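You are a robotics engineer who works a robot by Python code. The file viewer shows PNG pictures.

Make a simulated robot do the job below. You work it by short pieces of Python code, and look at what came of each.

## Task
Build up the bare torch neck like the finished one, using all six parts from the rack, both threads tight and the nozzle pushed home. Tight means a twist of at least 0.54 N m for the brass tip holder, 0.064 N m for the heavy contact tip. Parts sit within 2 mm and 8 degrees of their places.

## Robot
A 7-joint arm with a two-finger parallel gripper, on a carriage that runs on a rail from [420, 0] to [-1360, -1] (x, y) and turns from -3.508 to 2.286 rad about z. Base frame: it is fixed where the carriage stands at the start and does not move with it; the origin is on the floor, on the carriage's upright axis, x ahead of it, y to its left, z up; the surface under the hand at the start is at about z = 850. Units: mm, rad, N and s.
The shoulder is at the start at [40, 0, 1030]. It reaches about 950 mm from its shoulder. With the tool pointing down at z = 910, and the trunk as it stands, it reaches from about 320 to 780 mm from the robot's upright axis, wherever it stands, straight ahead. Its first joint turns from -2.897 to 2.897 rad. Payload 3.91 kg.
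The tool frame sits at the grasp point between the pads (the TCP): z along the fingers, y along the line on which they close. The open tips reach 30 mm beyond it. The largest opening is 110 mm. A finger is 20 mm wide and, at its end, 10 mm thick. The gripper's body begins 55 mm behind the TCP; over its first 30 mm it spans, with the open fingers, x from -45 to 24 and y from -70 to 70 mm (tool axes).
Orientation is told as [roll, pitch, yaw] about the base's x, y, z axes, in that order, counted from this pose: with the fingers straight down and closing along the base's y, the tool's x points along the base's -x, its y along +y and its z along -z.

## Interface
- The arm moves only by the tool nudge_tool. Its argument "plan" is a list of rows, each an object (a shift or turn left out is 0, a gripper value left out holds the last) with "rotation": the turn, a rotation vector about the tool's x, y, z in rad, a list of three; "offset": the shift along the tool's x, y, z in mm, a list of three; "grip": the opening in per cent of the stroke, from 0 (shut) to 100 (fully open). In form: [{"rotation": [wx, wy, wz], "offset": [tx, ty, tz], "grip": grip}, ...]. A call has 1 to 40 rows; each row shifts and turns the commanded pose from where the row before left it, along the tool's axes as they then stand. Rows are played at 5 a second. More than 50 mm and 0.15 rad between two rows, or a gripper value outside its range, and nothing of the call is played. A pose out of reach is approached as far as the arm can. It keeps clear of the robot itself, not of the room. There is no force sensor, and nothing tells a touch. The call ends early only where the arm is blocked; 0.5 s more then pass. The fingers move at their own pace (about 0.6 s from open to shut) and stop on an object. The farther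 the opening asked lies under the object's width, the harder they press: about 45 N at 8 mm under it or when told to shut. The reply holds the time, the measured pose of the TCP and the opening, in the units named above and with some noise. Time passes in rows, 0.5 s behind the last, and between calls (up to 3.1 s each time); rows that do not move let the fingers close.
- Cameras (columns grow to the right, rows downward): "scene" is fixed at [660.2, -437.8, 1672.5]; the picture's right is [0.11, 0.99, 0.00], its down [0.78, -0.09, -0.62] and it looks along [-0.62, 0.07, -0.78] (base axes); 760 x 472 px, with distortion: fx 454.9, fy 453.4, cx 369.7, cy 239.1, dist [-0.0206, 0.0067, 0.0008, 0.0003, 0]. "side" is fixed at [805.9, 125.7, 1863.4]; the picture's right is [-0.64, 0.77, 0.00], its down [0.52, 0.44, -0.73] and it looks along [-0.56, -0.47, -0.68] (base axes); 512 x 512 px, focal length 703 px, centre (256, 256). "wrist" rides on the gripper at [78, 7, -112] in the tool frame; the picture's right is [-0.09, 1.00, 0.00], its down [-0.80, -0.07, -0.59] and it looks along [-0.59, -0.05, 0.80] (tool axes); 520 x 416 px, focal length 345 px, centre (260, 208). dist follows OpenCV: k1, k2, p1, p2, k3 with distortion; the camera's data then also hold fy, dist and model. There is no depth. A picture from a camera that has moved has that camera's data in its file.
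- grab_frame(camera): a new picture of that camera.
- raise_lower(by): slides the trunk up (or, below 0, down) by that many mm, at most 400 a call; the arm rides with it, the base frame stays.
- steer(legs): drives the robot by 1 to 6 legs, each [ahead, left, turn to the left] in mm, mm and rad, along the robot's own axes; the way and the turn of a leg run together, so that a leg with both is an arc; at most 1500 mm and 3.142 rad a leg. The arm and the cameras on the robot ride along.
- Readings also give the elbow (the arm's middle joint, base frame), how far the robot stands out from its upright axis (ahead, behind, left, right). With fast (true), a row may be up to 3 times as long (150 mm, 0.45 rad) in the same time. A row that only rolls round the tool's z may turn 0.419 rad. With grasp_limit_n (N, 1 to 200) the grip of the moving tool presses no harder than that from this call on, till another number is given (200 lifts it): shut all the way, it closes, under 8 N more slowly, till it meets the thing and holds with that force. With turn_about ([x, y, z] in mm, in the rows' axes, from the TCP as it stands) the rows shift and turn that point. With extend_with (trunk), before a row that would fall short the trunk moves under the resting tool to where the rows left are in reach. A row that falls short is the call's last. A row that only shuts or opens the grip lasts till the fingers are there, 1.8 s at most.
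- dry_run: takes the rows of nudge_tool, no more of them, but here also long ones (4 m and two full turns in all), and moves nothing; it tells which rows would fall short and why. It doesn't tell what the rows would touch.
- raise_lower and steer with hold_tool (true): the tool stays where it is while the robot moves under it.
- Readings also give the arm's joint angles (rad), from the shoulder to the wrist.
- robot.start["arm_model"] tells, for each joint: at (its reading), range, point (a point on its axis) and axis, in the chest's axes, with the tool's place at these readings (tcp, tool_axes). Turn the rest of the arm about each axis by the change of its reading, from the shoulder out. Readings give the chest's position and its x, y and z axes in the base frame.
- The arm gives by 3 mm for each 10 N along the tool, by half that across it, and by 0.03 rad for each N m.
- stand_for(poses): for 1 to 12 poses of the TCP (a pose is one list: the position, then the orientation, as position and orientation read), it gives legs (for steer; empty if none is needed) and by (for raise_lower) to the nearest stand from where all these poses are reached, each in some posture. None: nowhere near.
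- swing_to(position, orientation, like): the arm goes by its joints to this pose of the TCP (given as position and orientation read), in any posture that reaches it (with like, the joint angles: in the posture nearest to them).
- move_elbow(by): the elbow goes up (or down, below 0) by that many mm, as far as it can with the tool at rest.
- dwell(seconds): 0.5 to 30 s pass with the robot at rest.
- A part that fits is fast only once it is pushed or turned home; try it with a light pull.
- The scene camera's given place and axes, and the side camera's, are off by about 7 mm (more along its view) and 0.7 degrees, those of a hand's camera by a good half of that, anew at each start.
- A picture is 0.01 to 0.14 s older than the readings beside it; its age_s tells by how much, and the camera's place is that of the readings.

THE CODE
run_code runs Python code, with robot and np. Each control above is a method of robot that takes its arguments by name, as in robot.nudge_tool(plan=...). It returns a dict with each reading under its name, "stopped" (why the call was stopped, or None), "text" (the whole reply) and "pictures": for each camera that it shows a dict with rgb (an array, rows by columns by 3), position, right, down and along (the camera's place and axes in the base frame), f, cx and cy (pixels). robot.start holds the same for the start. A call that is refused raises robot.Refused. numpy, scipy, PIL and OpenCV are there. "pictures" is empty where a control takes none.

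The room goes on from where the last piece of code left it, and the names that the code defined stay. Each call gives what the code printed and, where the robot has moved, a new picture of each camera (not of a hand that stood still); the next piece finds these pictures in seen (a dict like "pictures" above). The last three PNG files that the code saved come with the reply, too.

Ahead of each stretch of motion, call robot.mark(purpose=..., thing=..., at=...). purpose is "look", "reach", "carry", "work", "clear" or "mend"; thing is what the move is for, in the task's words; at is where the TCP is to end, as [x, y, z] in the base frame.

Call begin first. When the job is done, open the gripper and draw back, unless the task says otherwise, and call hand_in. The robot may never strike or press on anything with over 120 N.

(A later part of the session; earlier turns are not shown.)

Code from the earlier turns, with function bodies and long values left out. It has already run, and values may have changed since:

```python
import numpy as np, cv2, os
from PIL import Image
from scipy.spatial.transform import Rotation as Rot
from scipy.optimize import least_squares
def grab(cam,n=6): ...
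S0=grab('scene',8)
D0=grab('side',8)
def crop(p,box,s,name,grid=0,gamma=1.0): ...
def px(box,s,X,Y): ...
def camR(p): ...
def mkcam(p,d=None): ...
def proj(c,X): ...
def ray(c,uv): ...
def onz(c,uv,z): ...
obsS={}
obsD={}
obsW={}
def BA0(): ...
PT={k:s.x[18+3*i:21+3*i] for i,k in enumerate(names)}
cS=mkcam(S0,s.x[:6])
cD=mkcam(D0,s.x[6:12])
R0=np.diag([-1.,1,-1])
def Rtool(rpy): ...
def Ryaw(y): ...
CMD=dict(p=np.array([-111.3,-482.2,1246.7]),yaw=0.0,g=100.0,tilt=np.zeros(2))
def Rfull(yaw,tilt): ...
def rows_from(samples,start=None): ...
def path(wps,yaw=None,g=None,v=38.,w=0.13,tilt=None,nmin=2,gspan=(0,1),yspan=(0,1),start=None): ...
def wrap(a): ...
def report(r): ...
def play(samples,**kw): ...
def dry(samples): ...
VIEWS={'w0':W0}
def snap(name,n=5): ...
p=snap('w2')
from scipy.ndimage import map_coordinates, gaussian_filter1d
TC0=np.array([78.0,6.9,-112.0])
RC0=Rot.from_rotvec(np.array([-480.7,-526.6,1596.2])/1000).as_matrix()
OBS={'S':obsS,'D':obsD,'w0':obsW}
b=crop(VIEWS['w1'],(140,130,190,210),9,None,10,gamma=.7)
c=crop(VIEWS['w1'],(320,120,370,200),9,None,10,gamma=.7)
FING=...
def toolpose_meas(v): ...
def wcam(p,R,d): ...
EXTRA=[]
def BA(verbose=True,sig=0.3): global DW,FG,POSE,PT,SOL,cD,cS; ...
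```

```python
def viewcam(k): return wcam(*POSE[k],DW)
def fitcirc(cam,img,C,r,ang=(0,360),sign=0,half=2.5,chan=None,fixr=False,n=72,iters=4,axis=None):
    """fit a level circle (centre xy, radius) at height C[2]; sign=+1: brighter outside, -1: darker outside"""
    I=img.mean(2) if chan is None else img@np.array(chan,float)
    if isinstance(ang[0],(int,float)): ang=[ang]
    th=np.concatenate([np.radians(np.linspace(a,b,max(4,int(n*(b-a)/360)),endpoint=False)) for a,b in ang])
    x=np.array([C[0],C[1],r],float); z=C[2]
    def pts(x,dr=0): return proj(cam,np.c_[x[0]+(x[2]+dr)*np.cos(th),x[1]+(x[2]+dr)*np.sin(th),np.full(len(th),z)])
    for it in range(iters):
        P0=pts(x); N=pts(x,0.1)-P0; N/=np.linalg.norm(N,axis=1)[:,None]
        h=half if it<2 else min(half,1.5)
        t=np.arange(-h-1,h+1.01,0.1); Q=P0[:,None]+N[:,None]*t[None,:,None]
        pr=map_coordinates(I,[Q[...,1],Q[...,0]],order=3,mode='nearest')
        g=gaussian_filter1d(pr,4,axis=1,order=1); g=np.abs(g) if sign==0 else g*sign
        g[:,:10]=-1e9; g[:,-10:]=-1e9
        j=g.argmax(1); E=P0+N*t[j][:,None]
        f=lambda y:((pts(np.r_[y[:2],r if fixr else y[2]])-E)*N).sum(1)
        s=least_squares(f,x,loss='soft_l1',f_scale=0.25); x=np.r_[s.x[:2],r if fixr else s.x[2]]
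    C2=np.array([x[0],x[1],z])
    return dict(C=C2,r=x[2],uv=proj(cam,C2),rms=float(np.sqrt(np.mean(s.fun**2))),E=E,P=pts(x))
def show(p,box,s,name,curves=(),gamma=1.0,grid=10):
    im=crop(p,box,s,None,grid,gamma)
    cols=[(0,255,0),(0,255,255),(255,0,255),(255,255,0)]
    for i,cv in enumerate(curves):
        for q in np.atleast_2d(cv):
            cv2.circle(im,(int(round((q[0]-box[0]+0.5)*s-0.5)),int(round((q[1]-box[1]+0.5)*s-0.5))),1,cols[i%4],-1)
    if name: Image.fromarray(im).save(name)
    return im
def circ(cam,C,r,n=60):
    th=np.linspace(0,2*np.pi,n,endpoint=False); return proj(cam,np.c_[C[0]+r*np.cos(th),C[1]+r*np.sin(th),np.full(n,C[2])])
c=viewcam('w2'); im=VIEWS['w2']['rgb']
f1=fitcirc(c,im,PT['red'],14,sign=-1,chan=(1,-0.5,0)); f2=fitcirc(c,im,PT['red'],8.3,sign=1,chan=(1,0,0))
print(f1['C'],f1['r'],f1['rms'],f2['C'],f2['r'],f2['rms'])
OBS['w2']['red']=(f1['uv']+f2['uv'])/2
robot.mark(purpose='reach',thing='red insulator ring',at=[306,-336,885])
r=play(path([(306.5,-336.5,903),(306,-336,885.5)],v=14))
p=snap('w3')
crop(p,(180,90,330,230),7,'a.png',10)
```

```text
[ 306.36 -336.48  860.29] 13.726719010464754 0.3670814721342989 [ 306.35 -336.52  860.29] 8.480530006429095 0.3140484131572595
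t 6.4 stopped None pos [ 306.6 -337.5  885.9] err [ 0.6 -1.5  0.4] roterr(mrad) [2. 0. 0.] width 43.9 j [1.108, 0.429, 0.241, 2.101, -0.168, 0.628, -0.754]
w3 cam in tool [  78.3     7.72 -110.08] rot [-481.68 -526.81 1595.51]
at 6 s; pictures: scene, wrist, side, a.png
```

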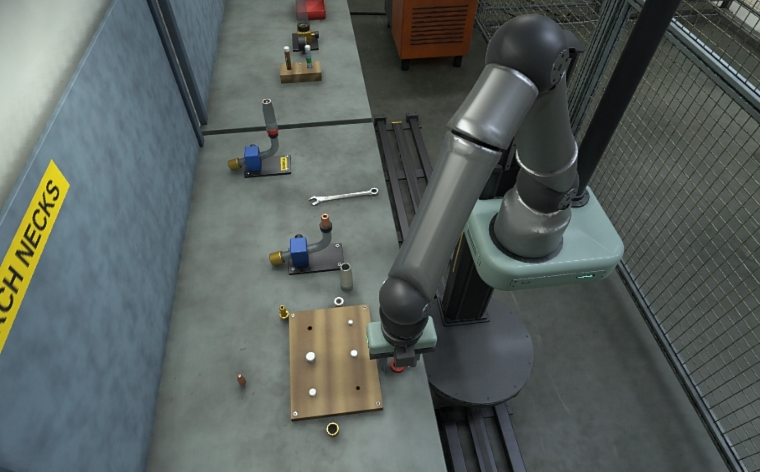

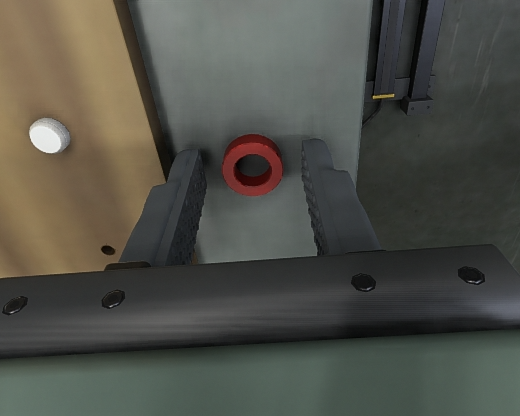

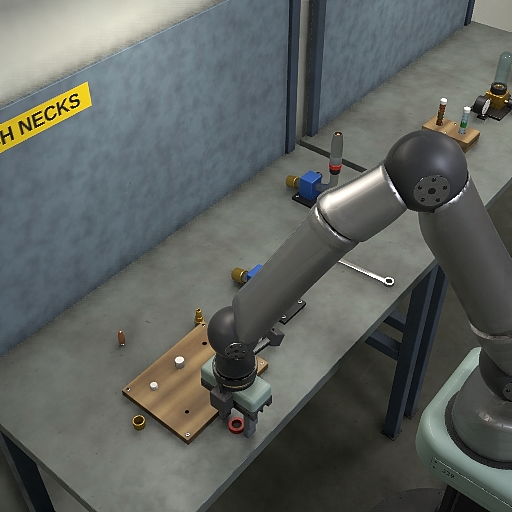

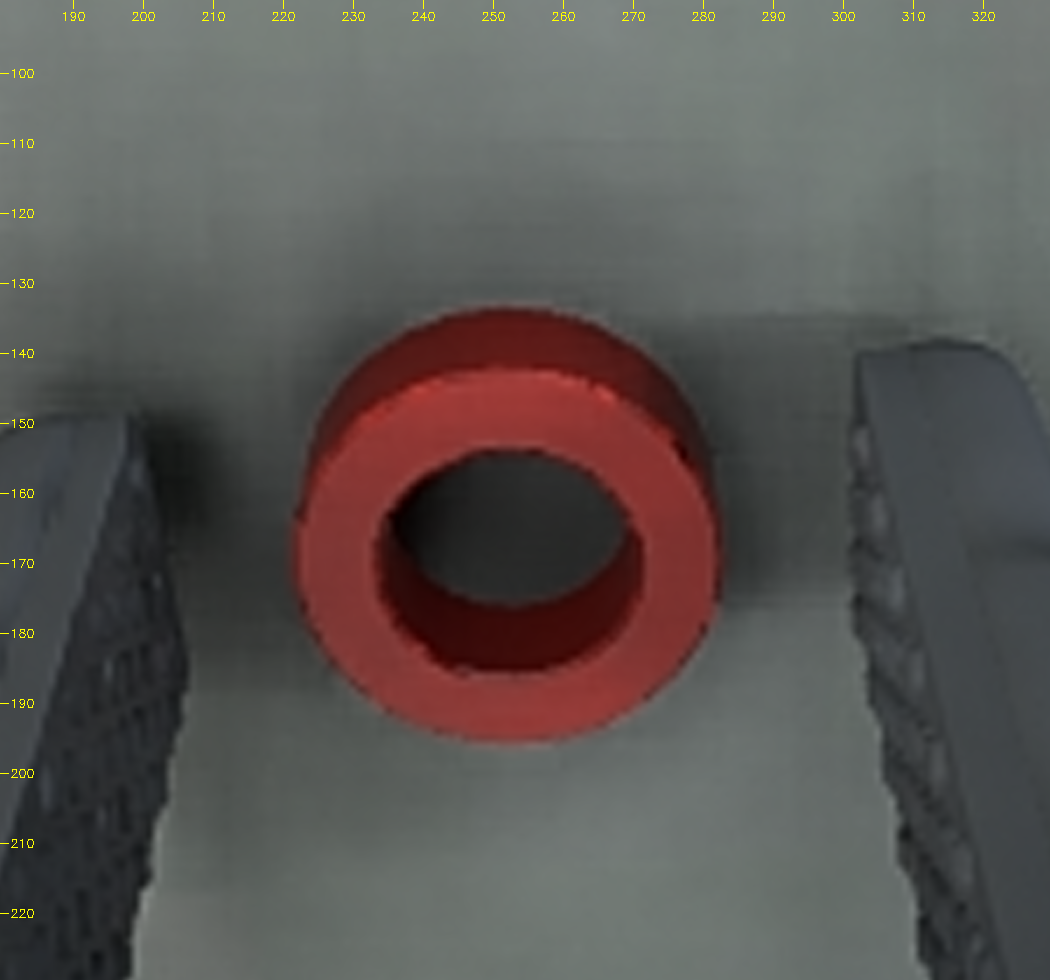

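```python
def addview(k):
    M=toolpose_meas(VIEWS[k]); w=[1,0.8,1.3 if VIEWS[k].get('free',True) else 0]
    p=sum(a*m[0] for a,m in zip(w,M))/sum(w); R=Rot.from_matrix([M[0][1],M[1][1]]).mean().as_matrix()
    POSE[k]=(p,R); OBS.setdefault(k,{}); return viewcam(k)
c=addview('w3'); curves=[]
for v in ('w2','w3'):
    c=viewcam(v); im=VIEWS[v]['rgb']
    f1=fitcirc(c,im,PT['red'],13.7,sign=-1,chan=(1,-0.3,0),half=4); f2=fitcirc(c,im,PT['red'],8.4,sign=1,chan=(1,0,0),half=4)
    f3=fitcirc(c,im,PT['pegM'],7,sign=-1,half=4,chan=(0,0,1)); f4=fitcirc(c,im,PT['h2'],3.3,sign=1,half=4)
    for f in (f1,f2,f3,f4): print(v,f['C'],round(f['r'],2),round(f['rms'],2))
    OBS[v].update(red=(f1['uv']+f2['uv'])/2,pegM=f3['uv'],h2=f4['uv'])
show(VIEWS['w3'],(20,100,300,270),4,'a.png',[f['P'] for f in (f1,f2,f3,f4)])
BA()
c=viewcam('w3')
for z in (849,850,851,852,853):
    f=fitcirc(c,im,[*PT['red'][:2],z],13.8,ang=(130,230),sign=-1,chan=(1,-1,0),half=4,fixr=True); print(z,f['C'],f['rms'])
```

```text
w2 [ 306.32 -336.47  860.29] 13.68 0.43
w2 [ 306.35 -336.52  860.29] 8.48 0.31
w2 [ 278.24 -413.42  870.7 ] 7.18 0.76
w2 [ 343.78 -415.02  865.03] 3.44 0.12
w3 [ 306.85 -336.56  860.29] 13.58 0.44
w3 [ 307.09 -336.35  860.29] 8.5 0.47
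w3 [ 279.71 -414.79  870.7 ] 5.82 0.47
w3 [ 344.24 -414.66  865.03] 3.38 0.14
cost 56.4 n 155 DW [-0.69  2.31  1.44  3.45  7.38  4.75] sd [0.41 0.28 0.75 1.43 1.56 1.32] fg [-0.32  1.05 -0.04]
neck [  40.24 -445.47  990.72] sd [0.53 0.39 1.07] maxres (0.11, 'w0')
pFR [  14.2  -425.75  861.07] sd [0.56 0.51 1.26] maxres (0.19, 'w0')
pNR [  66.16 -425.47  861.09] sd [0.57 0.51 1.25] maxres (0.19, 'S')
pNL [  66.76 -524.92  861.04] sd [0.85 0.83 1.27] maxres (0.25, 'S')
noz [ 120.89 -414.47  925.5 ] sd [0.57 0.44 1.1 ] maxres (0.22, 'w0')
dif [ 162.   -433.99  866.74] sd [0.61 0.52 1.21] maxres (0.16, 'w1')
hol [ 176.38 -544.72  888.59] sd [0.7  0.69 1.22] maxres (0.18, 'S')
rA [ 183.28 -526.78  865.49] sd [0.64 0.64 1.12] maxres (0.37, 'D')
rB [ 182.98 -383.3   865.5 ] sd [0.61 0.49 1.13] maxres (0.18, 'S')
h1 [ 215.22 -494.93  864.61] sd [0.65 0.61 1.13] maxres (0.26, 'w0')
pegS [ 214.66 -415.08  871.73] sd [0.64 0.52 1.2 ] maxres (0.21, 'D')
pegB [ 279.47 -494.48  878.71] sd [0.72 0.63 1.22] maxres (0.39, 'D')
pegM [ 279.23 -414.6   870.41] sd [0.56 0.55 1.13] maxres (1.27, 'w2')
peg4 [ 344.77 -494.34  872.66] sd [1.04 0.9  1.94] maxres (0.05, 'S')
h2 [ 344.4  -415.09  864.55] sd [0.74 0.54 1.12] maxres (0.45, 'w2')
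rC [ 376.65 -525.9   865.47] sd [0.89 0.85 1.14] maxres (0.23, 'D')
rD [ 376.56 -382.96  865.56] sd [0.84 0.48 1.12] maxres (0.27, 'D')
slv [ 409.3  -464.33  866.01] sd [1.05 0.86 1.92] maxres (0.1, 'S')
red [ 306.71 -336.48  860.12] sd [0.66 0.35 1.25] maxres (0.22, 'w1')
tip [ 306.16 -619.64  886.83] sd [1.21 1.31 2.24] maxres (0.08, 'S')
samp [-280.43 -556.73 1048.38] sd [2.9  1.45 2.42] maxres (0.07, 'S')
w0 pose-cmd [0.16 0.43 0.  ] [ 0.14 -0.08  0.83]
w1 pose-cmd [ 0.17 -0.41  0.24] [-3.43 -3.34 -1.18]
w2 pose-cmd [ 0.32 -0.96  0.16] [2.31 0.98 1.92]
w3 pose-cmd [-0.01 -0.6  -0.43] [ 2.06 -0.71 -0.22]
849 [ 307.81 -336.56  849.  ] 0.09142156905217762
850 [ 307.37 -336.51  850.  ] 0.09365090597419906
851 [ 306.94 -336.47  851.  ] 0.07724402948347048
852 [ 306.5  -336.41  852.  ] 0.0911097909038758
853 [ 306.07 -336.34  853.  ] 0.1025007476799161
at 6 s; pictures: a.png
```

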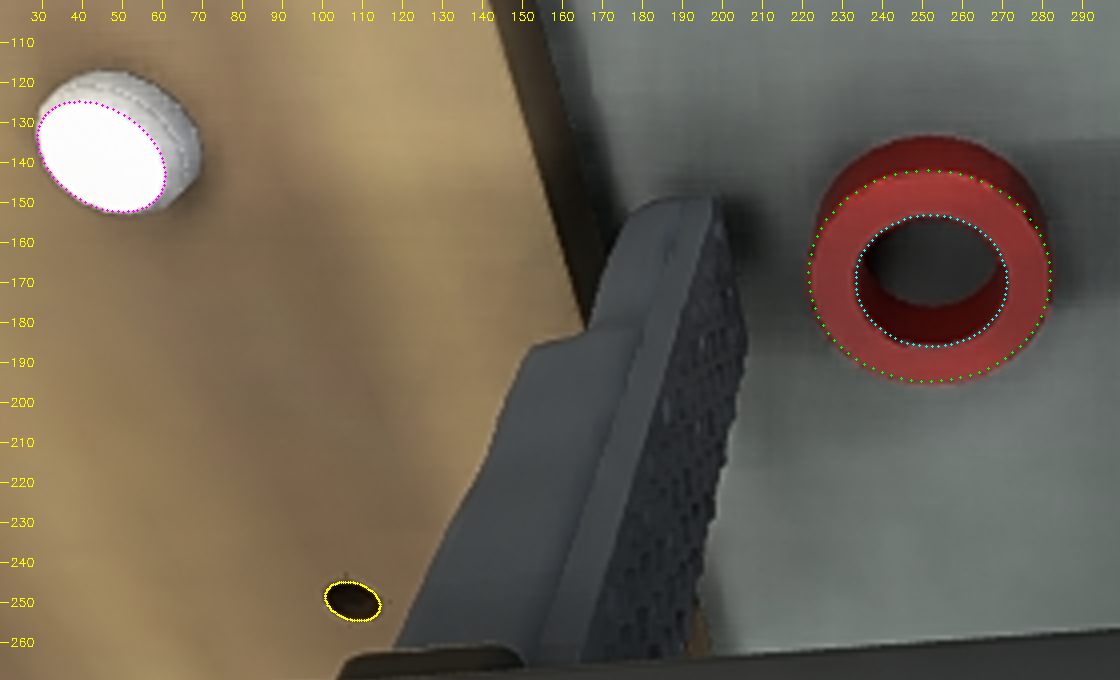

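```python
OBS['w2']['pegM']=px((60,55),6,180,196)
def hold(g,n=1):
    return [dict(p=CMD['p'].copy(),yaw=CMD['yaw'],g=g,tilt=CMD['tilt'].copy()) for i in range(n)]
sm=path([(306.6,-335.9,884)],g=32,nmin=2)
sm.append(dict(sm[-1],g=0))
r=play(sm,grasp_limit_n=25)
p=snap('w4')
crop(p,(180,90,330,230),7,'a.png',10)
```

```text
t 7.8 stopped None pos [ 306.5 -335.6  883.3] err [-0.1  0.3 -0.7] roterr(mrad) [2. 0. 0.] width 27.0 j [1.105, 0.435, 0.239, 2.103, -0.169, 0.623, -0.75]
w4 cam in tool [  77.5     6.72 -110.59] rot [-483.15 -528.01 1594.74]
at 8 s; pictures: scene, wrist, side, a.png
```

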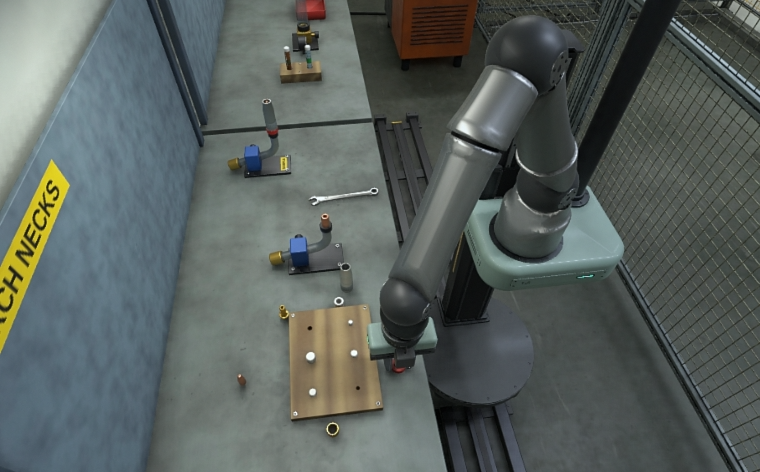

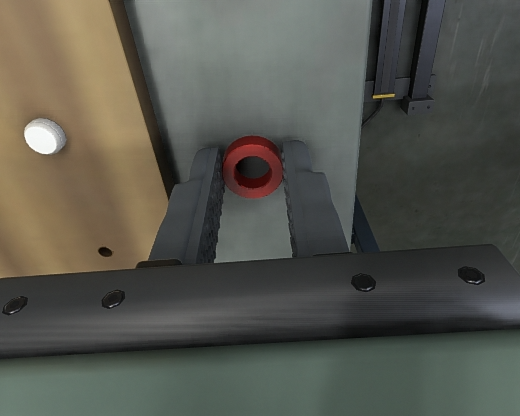

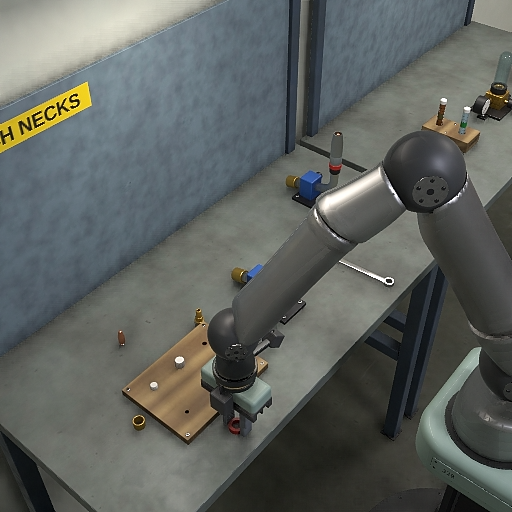

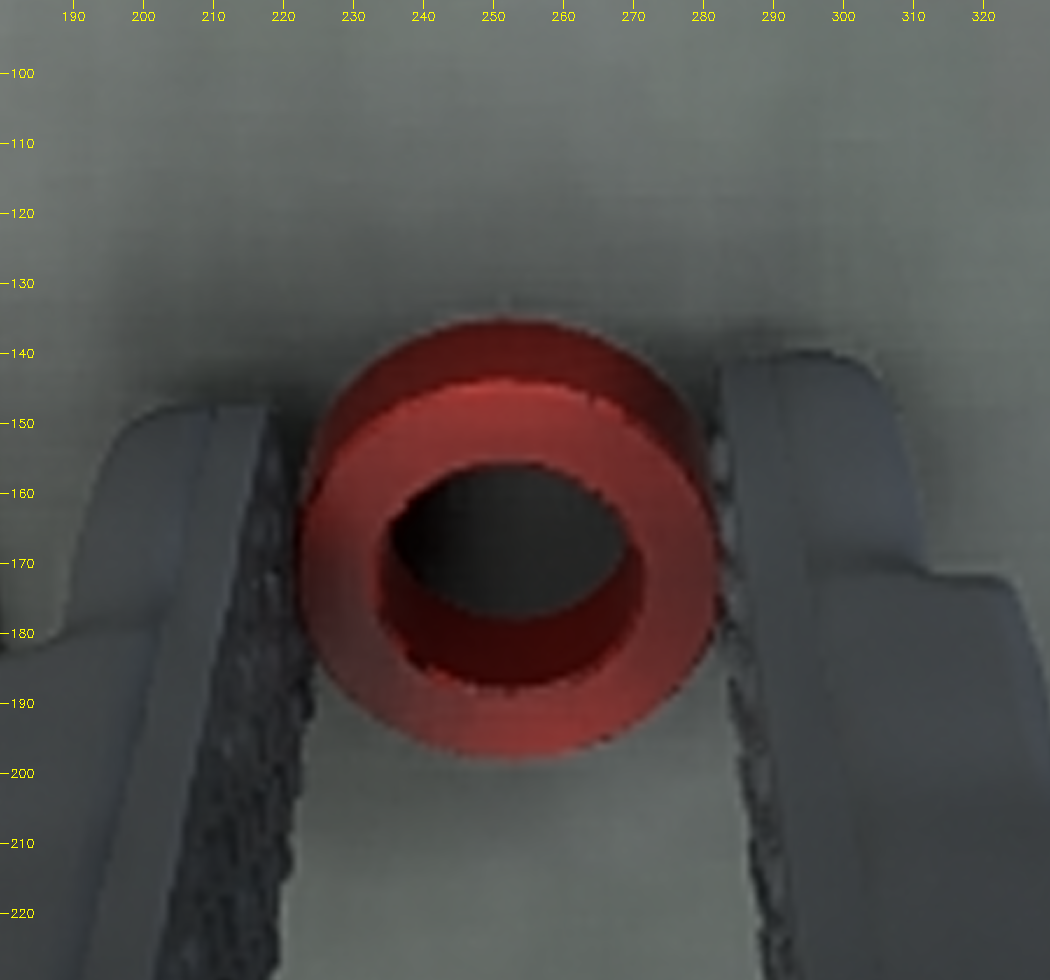

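```python
robot.mark(purpose='carry',thing='red insulator ring',at=[40,-445.5,999])
r=play(path([(303,-337.5,925),(190,-384,1040),(80,-429,1072),(40.2,-445.5,1068)]))
p=snap('w5')
crop(p,(190,70,330,210),7,'a.png',10)
```

```text
t 10.7 stopped None pos [  39.1 -446.  1065.1] err [-1.1 -0.5 -2.9] roterr(mrad) [ 2. -1.  0.] width 27.0 j [1.632, 0.183, 0.065, 1.845, -0.012, 1.115, -1.564]
w5 cam in tool [  78.59    8.52 -111.96] rot [-481.2  -526.11 1595.98]
at 11 s; pictures: scene, wrist, side, a.png
```

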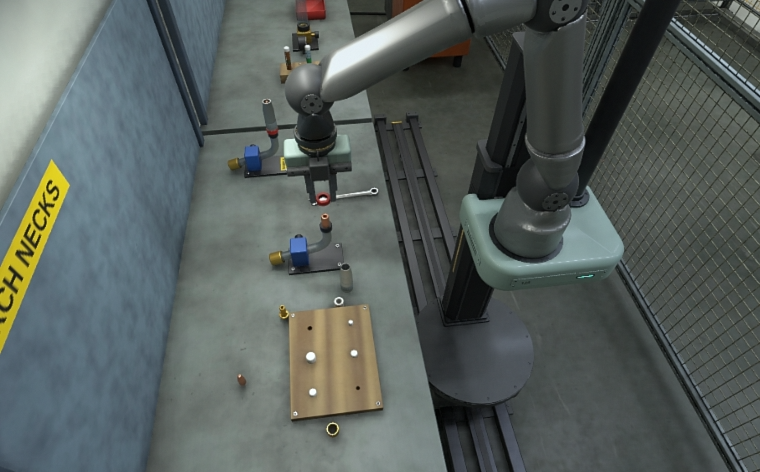

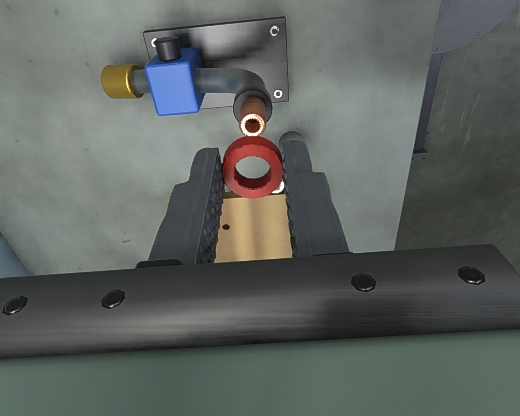

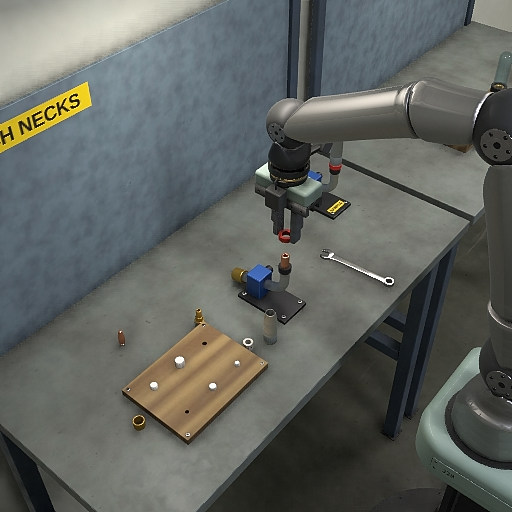

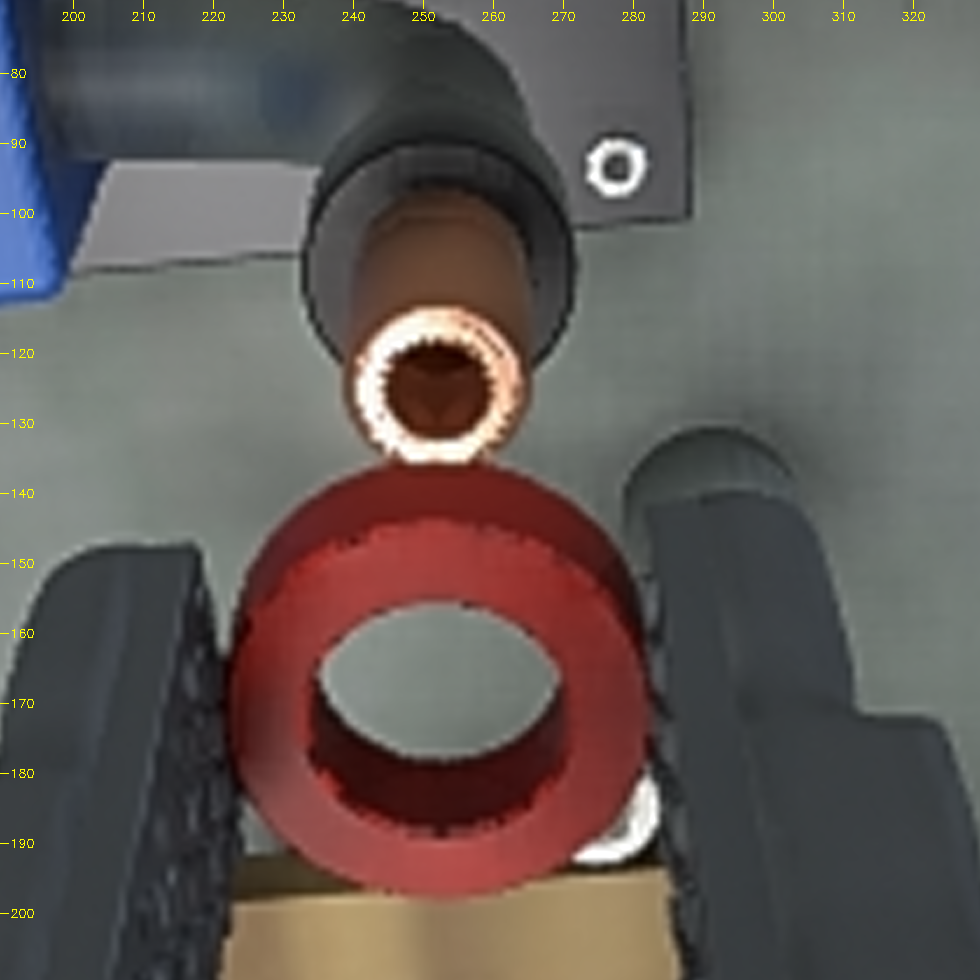

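```python
def blob(v,k,rad=7,dark=False,cam=None):
    # centre of a bright ring (screw head) or dark spot near the predicted place
    cam=cam or viewcam(v); I=VIEWS[v]['rgb'].mean(2); uv=proj(cam,PT[k])
    f=fitcirc(cam,VIEWS[v]['rgb'],PT[k],{'p':3.6,'r':3.0,'h':4.0 if k=='h1' else 3.4}[k[0]],sign=1 if k[0]=='h' else -1,half=2.5)
    return f
VIEWS['w4']['free']=True
c=addview('w4'); im=VIEWS['w4']['rgb']
f=blob('w4','h2'); OBS['w4']['h2']=f['uv']; print(f['C'],f['r'],f['rms'])
f=fitcirc(c,im,PT['pegM'],5.8,sign=-1,half=2,chan=(0,0,1)); OBS['w4']['pegM']=f['uv']; print(f['C'],f['r'],f['rms'])
c=addview('w5'); ims=[]
for v in ('w0','w1','w5'):
    c=viewcam(v); im=VIEWS[v]['rgb']; cur=[]
    C=PT['neck'] if v!='w5' else onz(c,(252.2,124.8),PT['neck'][2])
    f1=fitcirc(c,im,C,6.8,sign=-1,chan=(0,1,0),half=1.5); f2=fitcirc(c,im,C,4.5,sign=1,chan=(0,1,0),half=1.5)
    print(v,f1['C'],f1['r'],f1['rms'],f2['C'],f2['r'],f2['rms'])
    OBS[v]['neck']=(f1['uv']+f2['uv'])/2; cur+=[f1['P'],f2['P']]
    for k in ('pFR','pNR','h1'):
        if v=='w5' and k=='h1': PT['_']=onz(c,(226,227),PT[k][2])
        f=blob(v,k); print(' ',k,f['C'],round(f['r'],2),round(f['rms'],2),f['uv'],OBS[v].get(k)); OBS[v][k]=f['uv']; cur.append(f['P'])
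show(VIEWS['w5'],(190,10,330,240),5,'a.png',cur)
BA()
```

```text
[ 344.45 -414.64  864.55] 3.3963200151966273 0.12623230774968794
[ 279.72 -414.68  870.41] 5.775047001423278 0.39818100805178164
w0 [  40.03 -445.4   990.72] 6.7893144273192965 0.16290648821211182 [  40.16 -445.52  990.72] 4.501969937725356 0.2615290627971876
  pFR [  14.47 -425.45  861.07] 4.18 0.14 [299.95 118.09] [299.75 117.75]
  pNR [  64.35 -427.    861.09] 1.67 0.53 [299.51 148.26] [300.58 149.25]
  h1 [ 215.77 -494.99  864.61] 4.19 0.08 [264.24 226.39] [264.25 226.42]
w1 [  40.1  -445.42  990.72] 6.706105387514994 0.3096437505291138 [  40.32 -445.53  990.72] 4.340356479142845 0.2419272148574437
  pFR [  14.4  -425.86  861.07] 3.59 0.1 [259.26  19.51] [259.29  19.43]
  pNR [  66.34 -425.71  861.09] 3.72 0.12 [263.78  75.04] [263.86  74.86]
  h1 [ 215.34 -494.97  864.61] 4.24 0.11 [220.24 197.82] [220.25 197.75]
w5 [  39.8  -445.57  990.72] 6.585744616375109 0.3963007077122265 [  40.13 -445.55  990.72] 4.418368608505363 0.27526728966417013
  pFR [  14.05 -425.81  861.07] 3.67 0.29 [273.97  30.47] None
  pNR [  66.09 -425.74  861.09] 3.71 0.13 [277.57  93.42] None
  h1 [ 214.71 -495.17  864.61] 4.31 0.13 [225.5  226.65] None
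cost 57.6 n 191 DW [-0.64  2.36  1.52  2.93  7.07  4.99] sd [0.4  0.27 0.75 1.31 1.48 1.3 ] fg [-0.32  1.04 -0.04]
neck [  40.24 -445.61  990.56] sd [0.51 0.31 1.03] maxres (0.14, 'S')
pFR [  14.42 -425.87  860.88] sd [0.5  0.43 1.21] maxres (0.25, 'w0')
pNR [  66.28 -425.91  860.86] sd [0.53 0.43 1.2 ] maxres (0.91, 'w0')
pNL [  66.94 -525.21  860.85] sd [0.83 0.78 1.22] maxres (0.24, 'S')
noz [ 121.   -414.62  925.4 ] sd [0.55 0.39 1.06] maxres (0.19, 'w0')
dif [ 162.16 -434.15  866.62] sd [0.58 0.47 1.15] maxres (0.18, 'w1')
hol [ 176.57 -544.92  888.45] sd [0.67 0.64 1.16] maxres (0.18, 'D')
rA [ 183.47 -527.01  865.29] sd [0.62 0.58 1.05] maxres (0.35, 'D')
rB [ 183.16 -383.45  865.31] sd [0.59 0.44 1.06] maxres (0.21, 'w0')
h1 [ 215.33 -495.2   864.5 ] sd [0.62 0.53 1.04] maxres (0.27, 'w0')
pegS [ 214.83 -415.23  871.63] sd [0.61 0.46 1.14] maxres (0.19, 'D')
pegB [ 279.66 -494.66  878.61] sd [0.68 0.57 1.15] maxres (0.36, 'D')
pegM [ 279.62 -415.06  870.23] sd [0.51 0.49 1.04] maxres (0.17, 'D')
peg4 [ 344.97 -494.42  872.52] sd [1.01 0.86 1.89] maxres (0.05, 'S')
h2 [ 344.51 -415.01  864.47] sd [0.7  0.48 1.04] maxres (0.07, 'S')
rC [ 376.87 -526.01  865.27] sd [0.83 0.81 1.07] maxres (0.22, 'D')
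rD [ 376.61 -382.78  865.33] sd [0.79 0.43 1.05] maxres (0.15, 'D')
slv [ 409.52 -464.35  865.88] sd [1.01 0.82 1.88] maxres (0.11, 'S')
red [ 306.82 -336.38  860.12] sd [0.63 0.29 1.18] maxres (0.13, 'D')
tip [ 306.41 -619.85  886.66] sd [1.19 1.26 2.2 ] maxres (0.08, 'S')
samp [-280.29 -557.19 1048.19] sd [2.88 1.41 2.41] maxres (0.08, 'S')
w0 pose-cmd [ 0.08  0.46 -0.04] [0.2  0.01 0.69]
w1 pose-cmd [ 0.12 -0.51  0.25] [-3.47 -3.24 -1.07]
w2 pose-cmd [ 0.45 -0.71 -0.26] [2.47 0.55 1.25]
w3 pose-cmd [ 0.04 -0.56 -0.21] [ 1.97 -0.35  0.26]
w4 pose-cmd [-0.04  0.   -0.54] [ 1.91 -1.16  0.47]
w5 pose-cmd [-0.61  0.13 -1.76] [ 2.09 -1.09  0.34]
at 11 s; pictures: a.png
```

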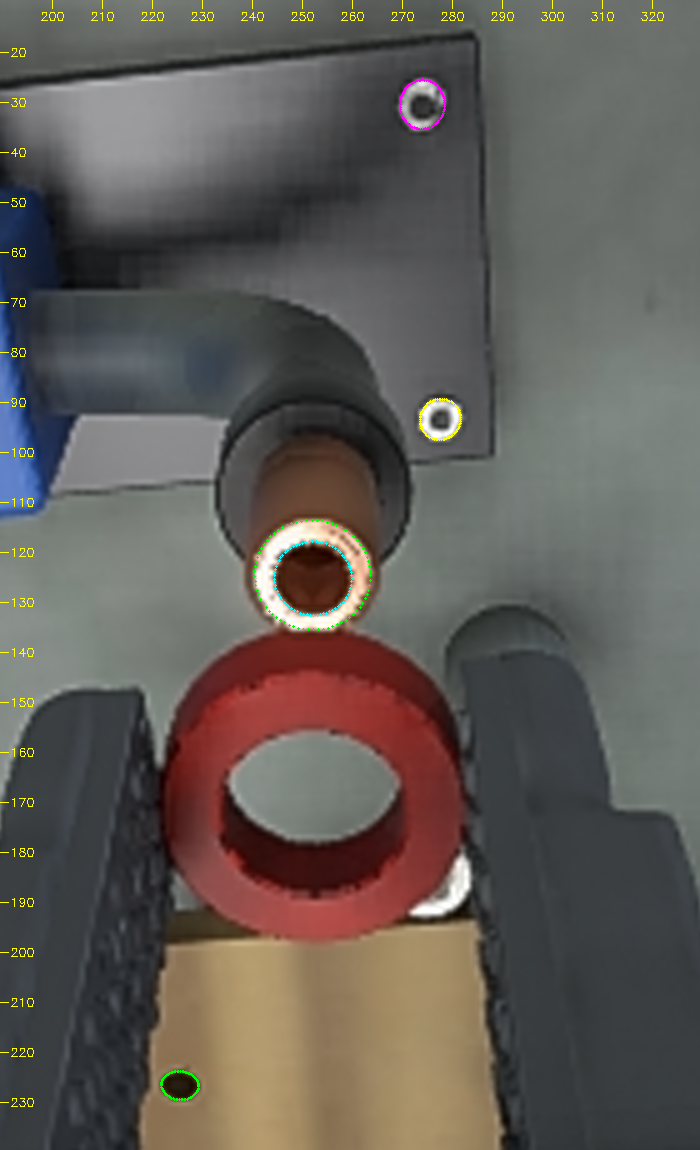

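```python
OBS['w0']['pNR']=px((190,100),6,666,298)
BA(False)
def toolcam():
    # camera in a frame with the TCP at the origin and the axes of yaw 0
    return wcam(np.zeros(3),R0,DW)
tc=toolcam()
for v in ('w4','w5'):
    im=VIEWS[v]['rgb']
    f1=fitcirc(tc,im,[0,0,-23.4],13.6,sign=-1,chan=(1,-0.5,0),half=2); f2=fitcirc(tc,im,[0,0,-23.4],8.4,sign=1,chan=(1,-0.8,0),half=2)
    f3=fitcirc(tc,im,[0,0,-31.4],13.7,ang=(125,235),sign=-1,chan=(1,-1,0),half=2,fixr=True)
    print(v,[(f['C'],round(f['r'],2),round(f['rms'],2)) for f in (f1,f2,f3)])
for v in ('w1','w5'):
  for z in (964,966,968,970):
    f=fitcirc(viewcam(v),VIEWS[v]['rgb'],[*PT['neck'][:2],z],12,ang=[(45,130),(230,315)],sign=1,half=2.5); print(v,z,f['C'],f['r'],f['rms'])
c=viewcam('w5')
show(VIEWS['w5'],(220,75,290,145),12,'a.png',[circ(c,[*PT['neck'][:2],966.6],12),circ(c,[*PT['neck'][:2],966.6],7.5),circ(c,[*PT['neck'][:2],989.6],7.5)],gamma=0.7)
```

```text
cost 51.0 n 191 DW [-0.62  2.37  1.5   2.89  7.03  4.94] sd [0.4  0.27 0.75 1.31 1.48 1.3 ] fg [-0.32  1.05 -0.04]
w4 [(array([  0.78,   0.1 , -23.4 ]), np.float64(13.61), 0.71), (array([  0.91,   0.24, -23.4 ]), np.float64(8.3), 0.43), (array([  0.4 ,   0.12, -31.4 ]), np.float64(13.7), 0.07)]
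w5 [(array([  0.72,   0.12, -23.4 ]), np.float64(13.54), 0.6), (array([  0.85,   0.09, -23.4 ]), np.float64(8.38), 0.67), (array([  0.41,   0.16, -31.4 ]), np.float64(13.7), 0.2)]
w1 964 [  40.29 -445.7   964.  ] 12.73478643458945 0.5723762920381859
w1 966 [  39.72 -445.53  966.  ] 12.639416962108093 0.5737579874700551
w1 968 [  39.15 -445.36  968.  ] 12.542307640885769 0.5756351238195485
w1 970 [  38.56 -445.19  970.  ] 12.452948582610261 0.5679449754763084
w5 964 [  40.65 -445.74  964.  ] 12.566501693847483 0.2519427122980938
w5 966 [  39.92 -445.66  966.  ] 12.446125030464042 0.24940948020936077
w5 968 [  39.18 -445.57  968.  ] 12.330165036027108 0.24940935653186302
w5 970 [  38.44 -445.49  970.  ] 12.209945608358094 0.24024767277572048
at 11 s; pictures: a.png
```

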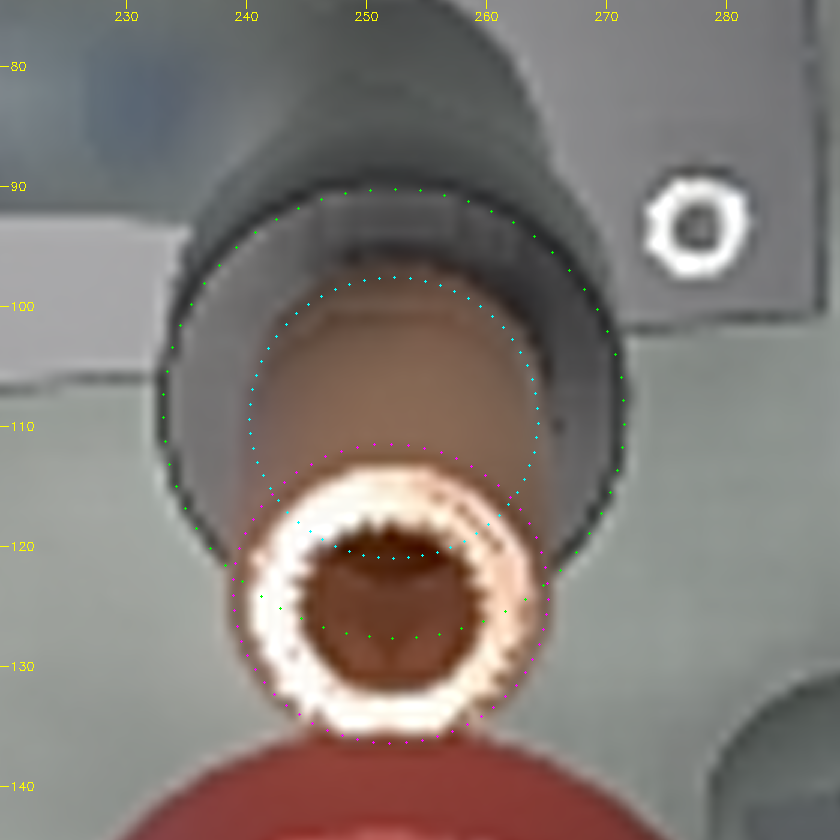

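```python
r=play(path([(39.7,-445.7,1026.5)],v=14))
p=snap('w6'); c=addview('w6'); cur=[]
for k in ('pFR','pNR'):
    f=blob('w6',k); print(' ',k,f['C'],round(f['r'],2),round(f['rms'],2)); OBS['w6'][k]=f['uv']; cur.append(f['P'])
show(p,(190,30,330,210),6,'a.png',cur+[circ(c,[*PT['neck'][:2],966],12.2),circ(c,PT['neck'],6.7)],gamma=0.8)
```

```text
t 12.1 stopped None pos [  39.6 -445.6 1025.1] err [-0.1  0.1 -1.4] roterr(mrad) [ 1. -1.  0.] width 27.0 j [1.621, 0.225, 0.058, 1.909, -0.014, 1.007, -1.56]
w6 cam in tool [  79.59    5.71 -110.87] rot [-482.91 -525.21 1594.75]
  pFR [  13.57 -425.66  861.25] 3.66 0.18
  pNR [  65.39 -425.61  861.25] 3.65 0.15
at 12 s; pictures: scene, wrist, side, a.png
```

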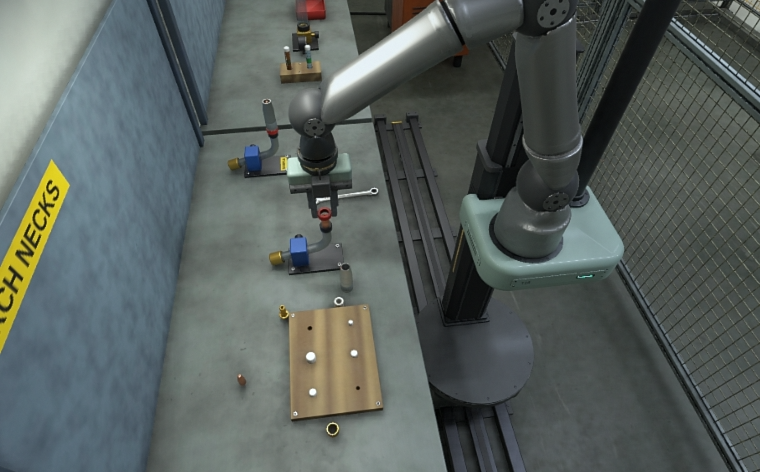

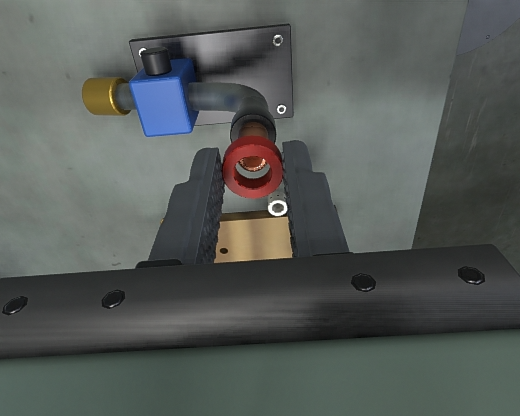

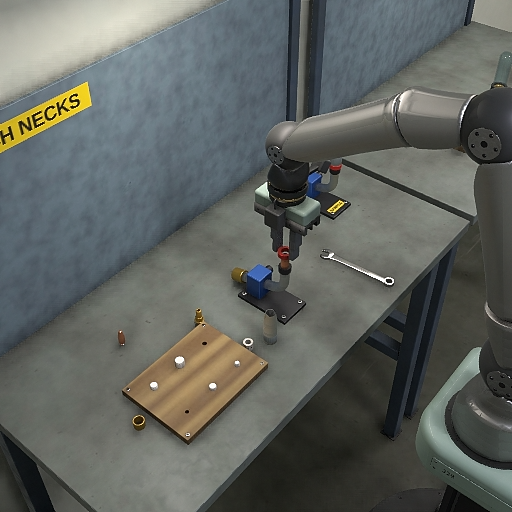

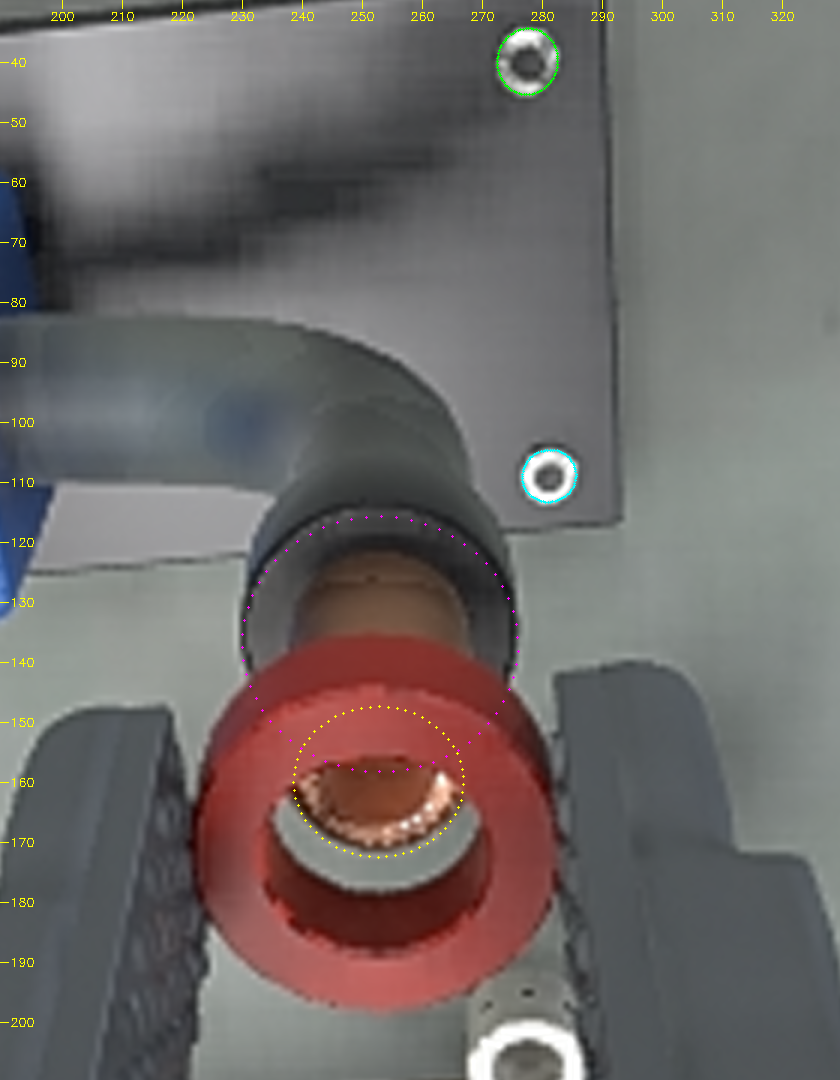

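```python
im=p['rgb']
f=blob('w6','h1'); OBS['w6']['h1']=f['uv']; print(f['C'],f['r'],f['rms'])
for v in ('w0','w1','w6'):
    f=fitcirc(viewcam(v),VIEWS[v]['rgb'],PT['dif'],5.4,sign=1,half=2); print(v,f['C'],f['r'],f['rms']); OBS[v]['dif']=f['uv']
f=fitcirc(c,im,PT['neck']-[0.7,0,0],6.7,ang=(-80,80),sign=-1,chan=(1,0,0),half=1.5,fixr=True); print(f['C'],f['r'],f['rms']); OBS['w6']['neck']=f['uv']
BA(False)
for k in ('w5','w6'): print(k,POSE[k][0]-VIEWS[k]['cmd']['p'])
print(PT['neck'])
def inhand(v,off): 
    p_,R_=POSE[v]; return p_+R_@R0.T@np.array(off,float)
print('ring bottom',inhand('w6',[0.7,0.12,-32]))
```

```text
[ 214.27 -495.03  864.56] 4.336466078282267 0.06721359449619523
w0 [ 162.62 -434.28  866.69] 5.653955594806805 0.1157610346589579
w1 [ 161.99 -434.39  866.69] 5.635684096740347 0.14141277495556118
w6 [ 161.07 -434.16  866.69] 5.778220190010194 0.14900508342820498
[  38.64 -445.64  990.67] 6.7 0.6691487755961295
cost 61.2 n 213 DW [-0.67  2.41  1.46  3.26  6.77  5.07] sd [0.4  0.26 0.75 1.3  1.45 1.28] fg [-0.32  1.05 -0.04]
w5 [-0.78  0.14 -1.9 ]
w6 [ 0.26 -0.16 -0.63]
[  40.06 -445.66  990.11]
ring bottom [  40.69 -445.7   993.87]
at 12 s; pictures: none, as the robot has not moved
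```

```python
r=play(path([(39.15,-445.65,1024.5),(39.1,-445.65,1016)],v=3.5))
p=snap('w7')
show(p,(190,90,330,220),7,'a.png',gamma=0.8)
```

```text
t 13.2 stopped None pos [  37.4 -446.1 1017.4] err [-1.7  -0.45  1.4 ] roterr(mrad) [ 2. -1.  0.] width 27.0 j [1.621, 0.236, 0.054, 1.925, -0.014, 0.983, -1.562]
w7 cam in tool [  77.09    7.82 -110.76] rot [-479.61 -526.97 1595.75]
at 13 s; pictures: scene, wrist, side, a.png
```

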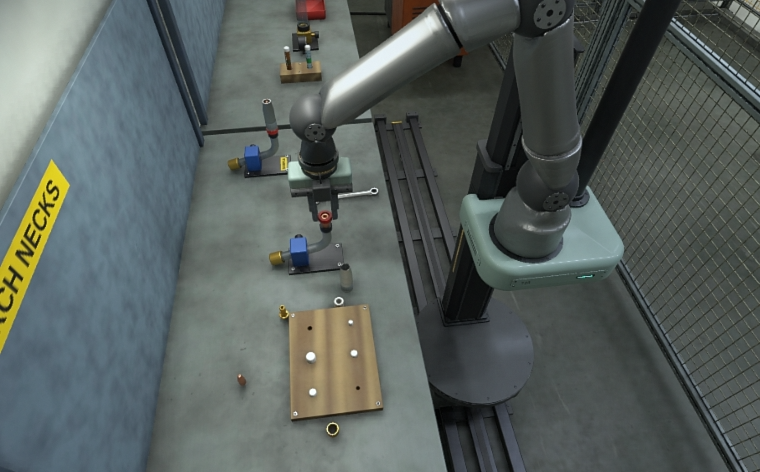

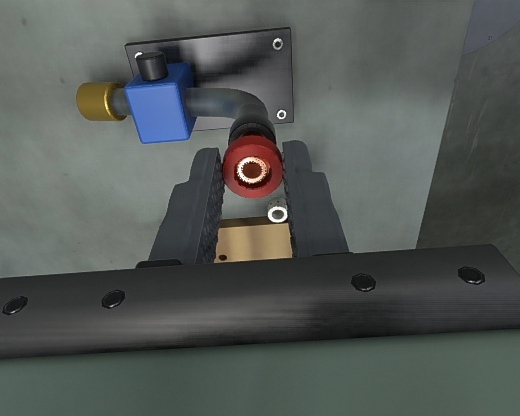

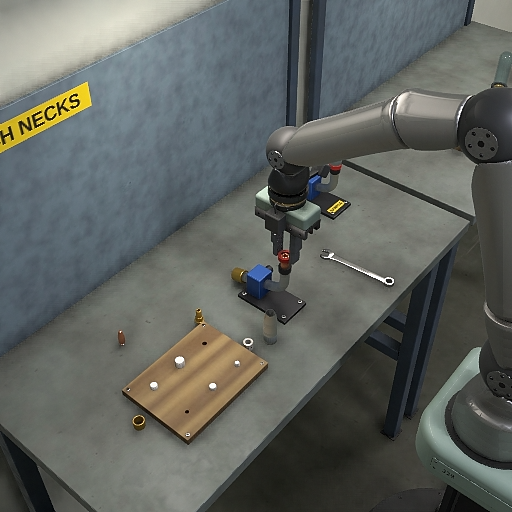

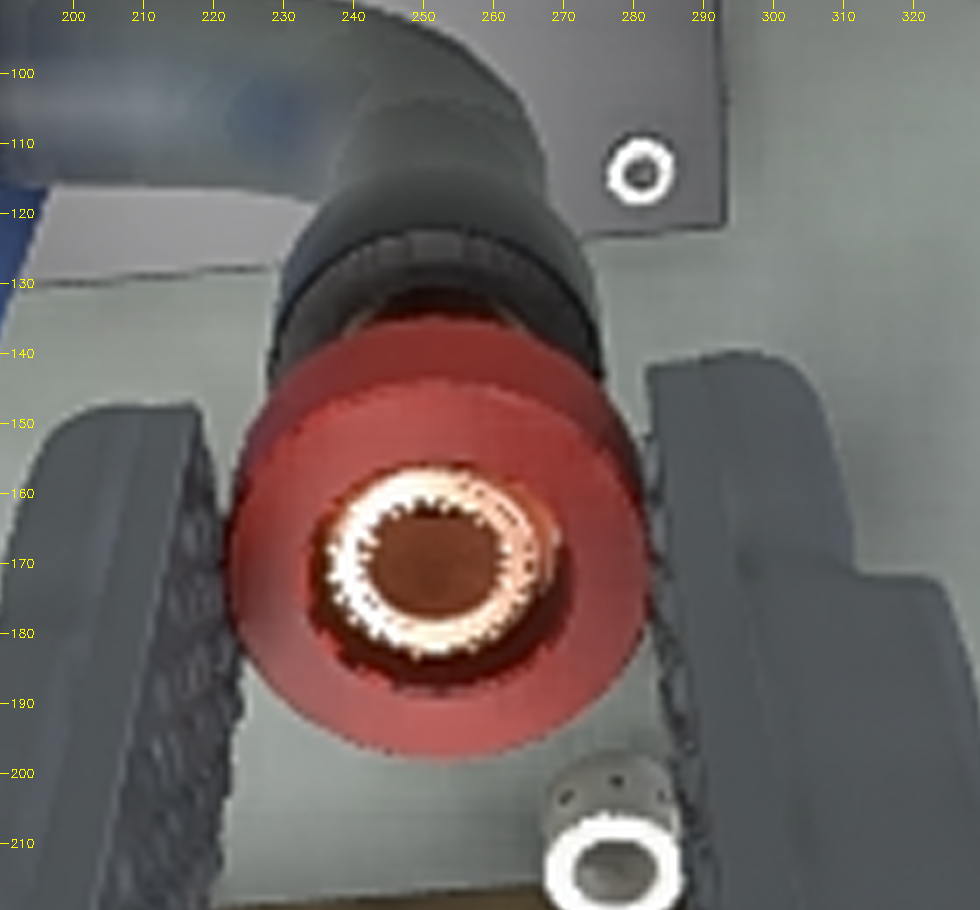

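```python
def marks(v,ks=('pFR','pNR','h1'),show_=True):
    addview(v); out=[]
    for k in ks:
        uv=proj(viewcam(v),PT[k])
        if not(8<uv[0]<512 and 8<uv[1]<275): continue
        f=blob(v,k); ok=f['rms']<0.3 and abs(f['r']-{'p':3.67,'r':3.1,'h':4.3 if k=='h1' else 3.4}[k[0]])<0.35
        if show_: print(' ',v,k,f['C']-PT[k],round(f['r'],2),round(f['rms'],2),'ok' if ok else 'DROP')
        if ok: OBS[v][k]=f['uv']
        out.append(f['P'])
    return out
def locate(v,use_cmd=True):
    # hand pose of one view from its marks and readings, world and mount held fixed
    M=toolpose_meas(VIEWS[v]); o={k:u for k,u in OBS[v].items() if k in PT}
    def res(d):
        p_=M[0][0]+d[:3]; R_=Rot.from_rotvec(d[3:]).as_matrix()@M[0][1]; c=wcam(p_,R_,DW); r=[]
        for (pm,Rm),sp,sr in zip(M[:2],(0.9,0.9),(0.001,0.001)): r+=[(p_-pm)/sp,Rot.from_matrix(R_@Rm.T).as_rotvec()/sr]
        for k in o: r.append((proj(c,PT[k])-o[k])/0.15)
        return np.concatenate(r)
    s=least_squares(res,np.zeros(6),x_scale='jac'); d=s.x
    POSE[v]=(M[0][0]+d[:3],Rot.from_rotvec(d[3:]).as_matrix()@M[0][1])
    sd=np.sqrt(np.diag(np.linalg.inv(s.jac.T@s.jac)))
    print(v,'pose',POSE[v][0],'-cmd',POSE[v][0]-M[2][0],'rot-cmd',Rot.from_matrix(POSE[v][1]@M[2][1].T).as_rotvec()*1e3,'sd',sd[:3],'cost',round(s.cost,1))
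marks('w7'); f=fitcirc(viewcam('w7'),p['rgb'],PT['neck'],4.4,sign=1,chan=(0,1,0),half=2); OBS['w7']['neck']=f['uv']; locate('w7')
r=play(path([(39.2,-445.8,996.5)],v=6))
p=snap('w8'); p['free']=False; cur=marks('w8')
f=fitcirc(viewcam('w8'),p['rgb'],PT['neck'],4.4,sign=1,chan=(0,1,0),half=3); OBS['w8']['neck']=f['uv']; locate('w8')
f1=fitcirc(tc,p['rgb'],[0.7,0,-23.4],13.6,sign=-1,chan=(1,-0.5,0),half=2); print(f1['C'],f1['r'])
show(p,(190,90,330,230),7,'a.png',cur+[f['P']],gamma=0.8)
```

```text
w7 pFR [-0.87 -0.23  0.  ] 3.66 0.2 ok
  w7 pNR [-0.85 -0.33  0.  ] 3.69 0.14 ok
  w7 h1 [-0.7  -0.53  0.  ] 4.34 0.08 ok
w7 pose [  39.08 -445.48 1016.  ] -cmd [-0.02  0.17  0.  ] rot-cmd [ 1.93 -1.9   0.5 ] sd [0.13 0.07 0.22] cost 7.2
t 14.6 stopped None pos [  38.7 -445.7  997.8] err [-0.5  0.1  1.3] roterr(mrad) [ 1. -1.  0.] width 27.0 j [1.618, 0.26, 0.051, 1.95, -0.014, 0.932, -1.562]
w8 cam in tool [  77.59    6.31 -110.77] rot [-481.43 -526.33 1594.61]
  w8 pFR [-0.1  -0.14  0.  ] 3.58 0.26 ok
  w8 pNR [-0.27 -0.05  0.  ] 3.71 0.2 ok
  w8 h1 [-1.34 -1.19  0.  ] 6.09 0.88 DROP
w8 pose [  38.99 -445.92  997.15] -cmd [-0.21 -0.12  0.65] rot-cmd [ 1.6  -1.76  0.62] sd [0.16 0.06 0.27] cost 3.4
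[  0.76   0.33 -23.4 ] 13.664222717335976
at 15 s; pictures: scene, wrist, side, a.png
```

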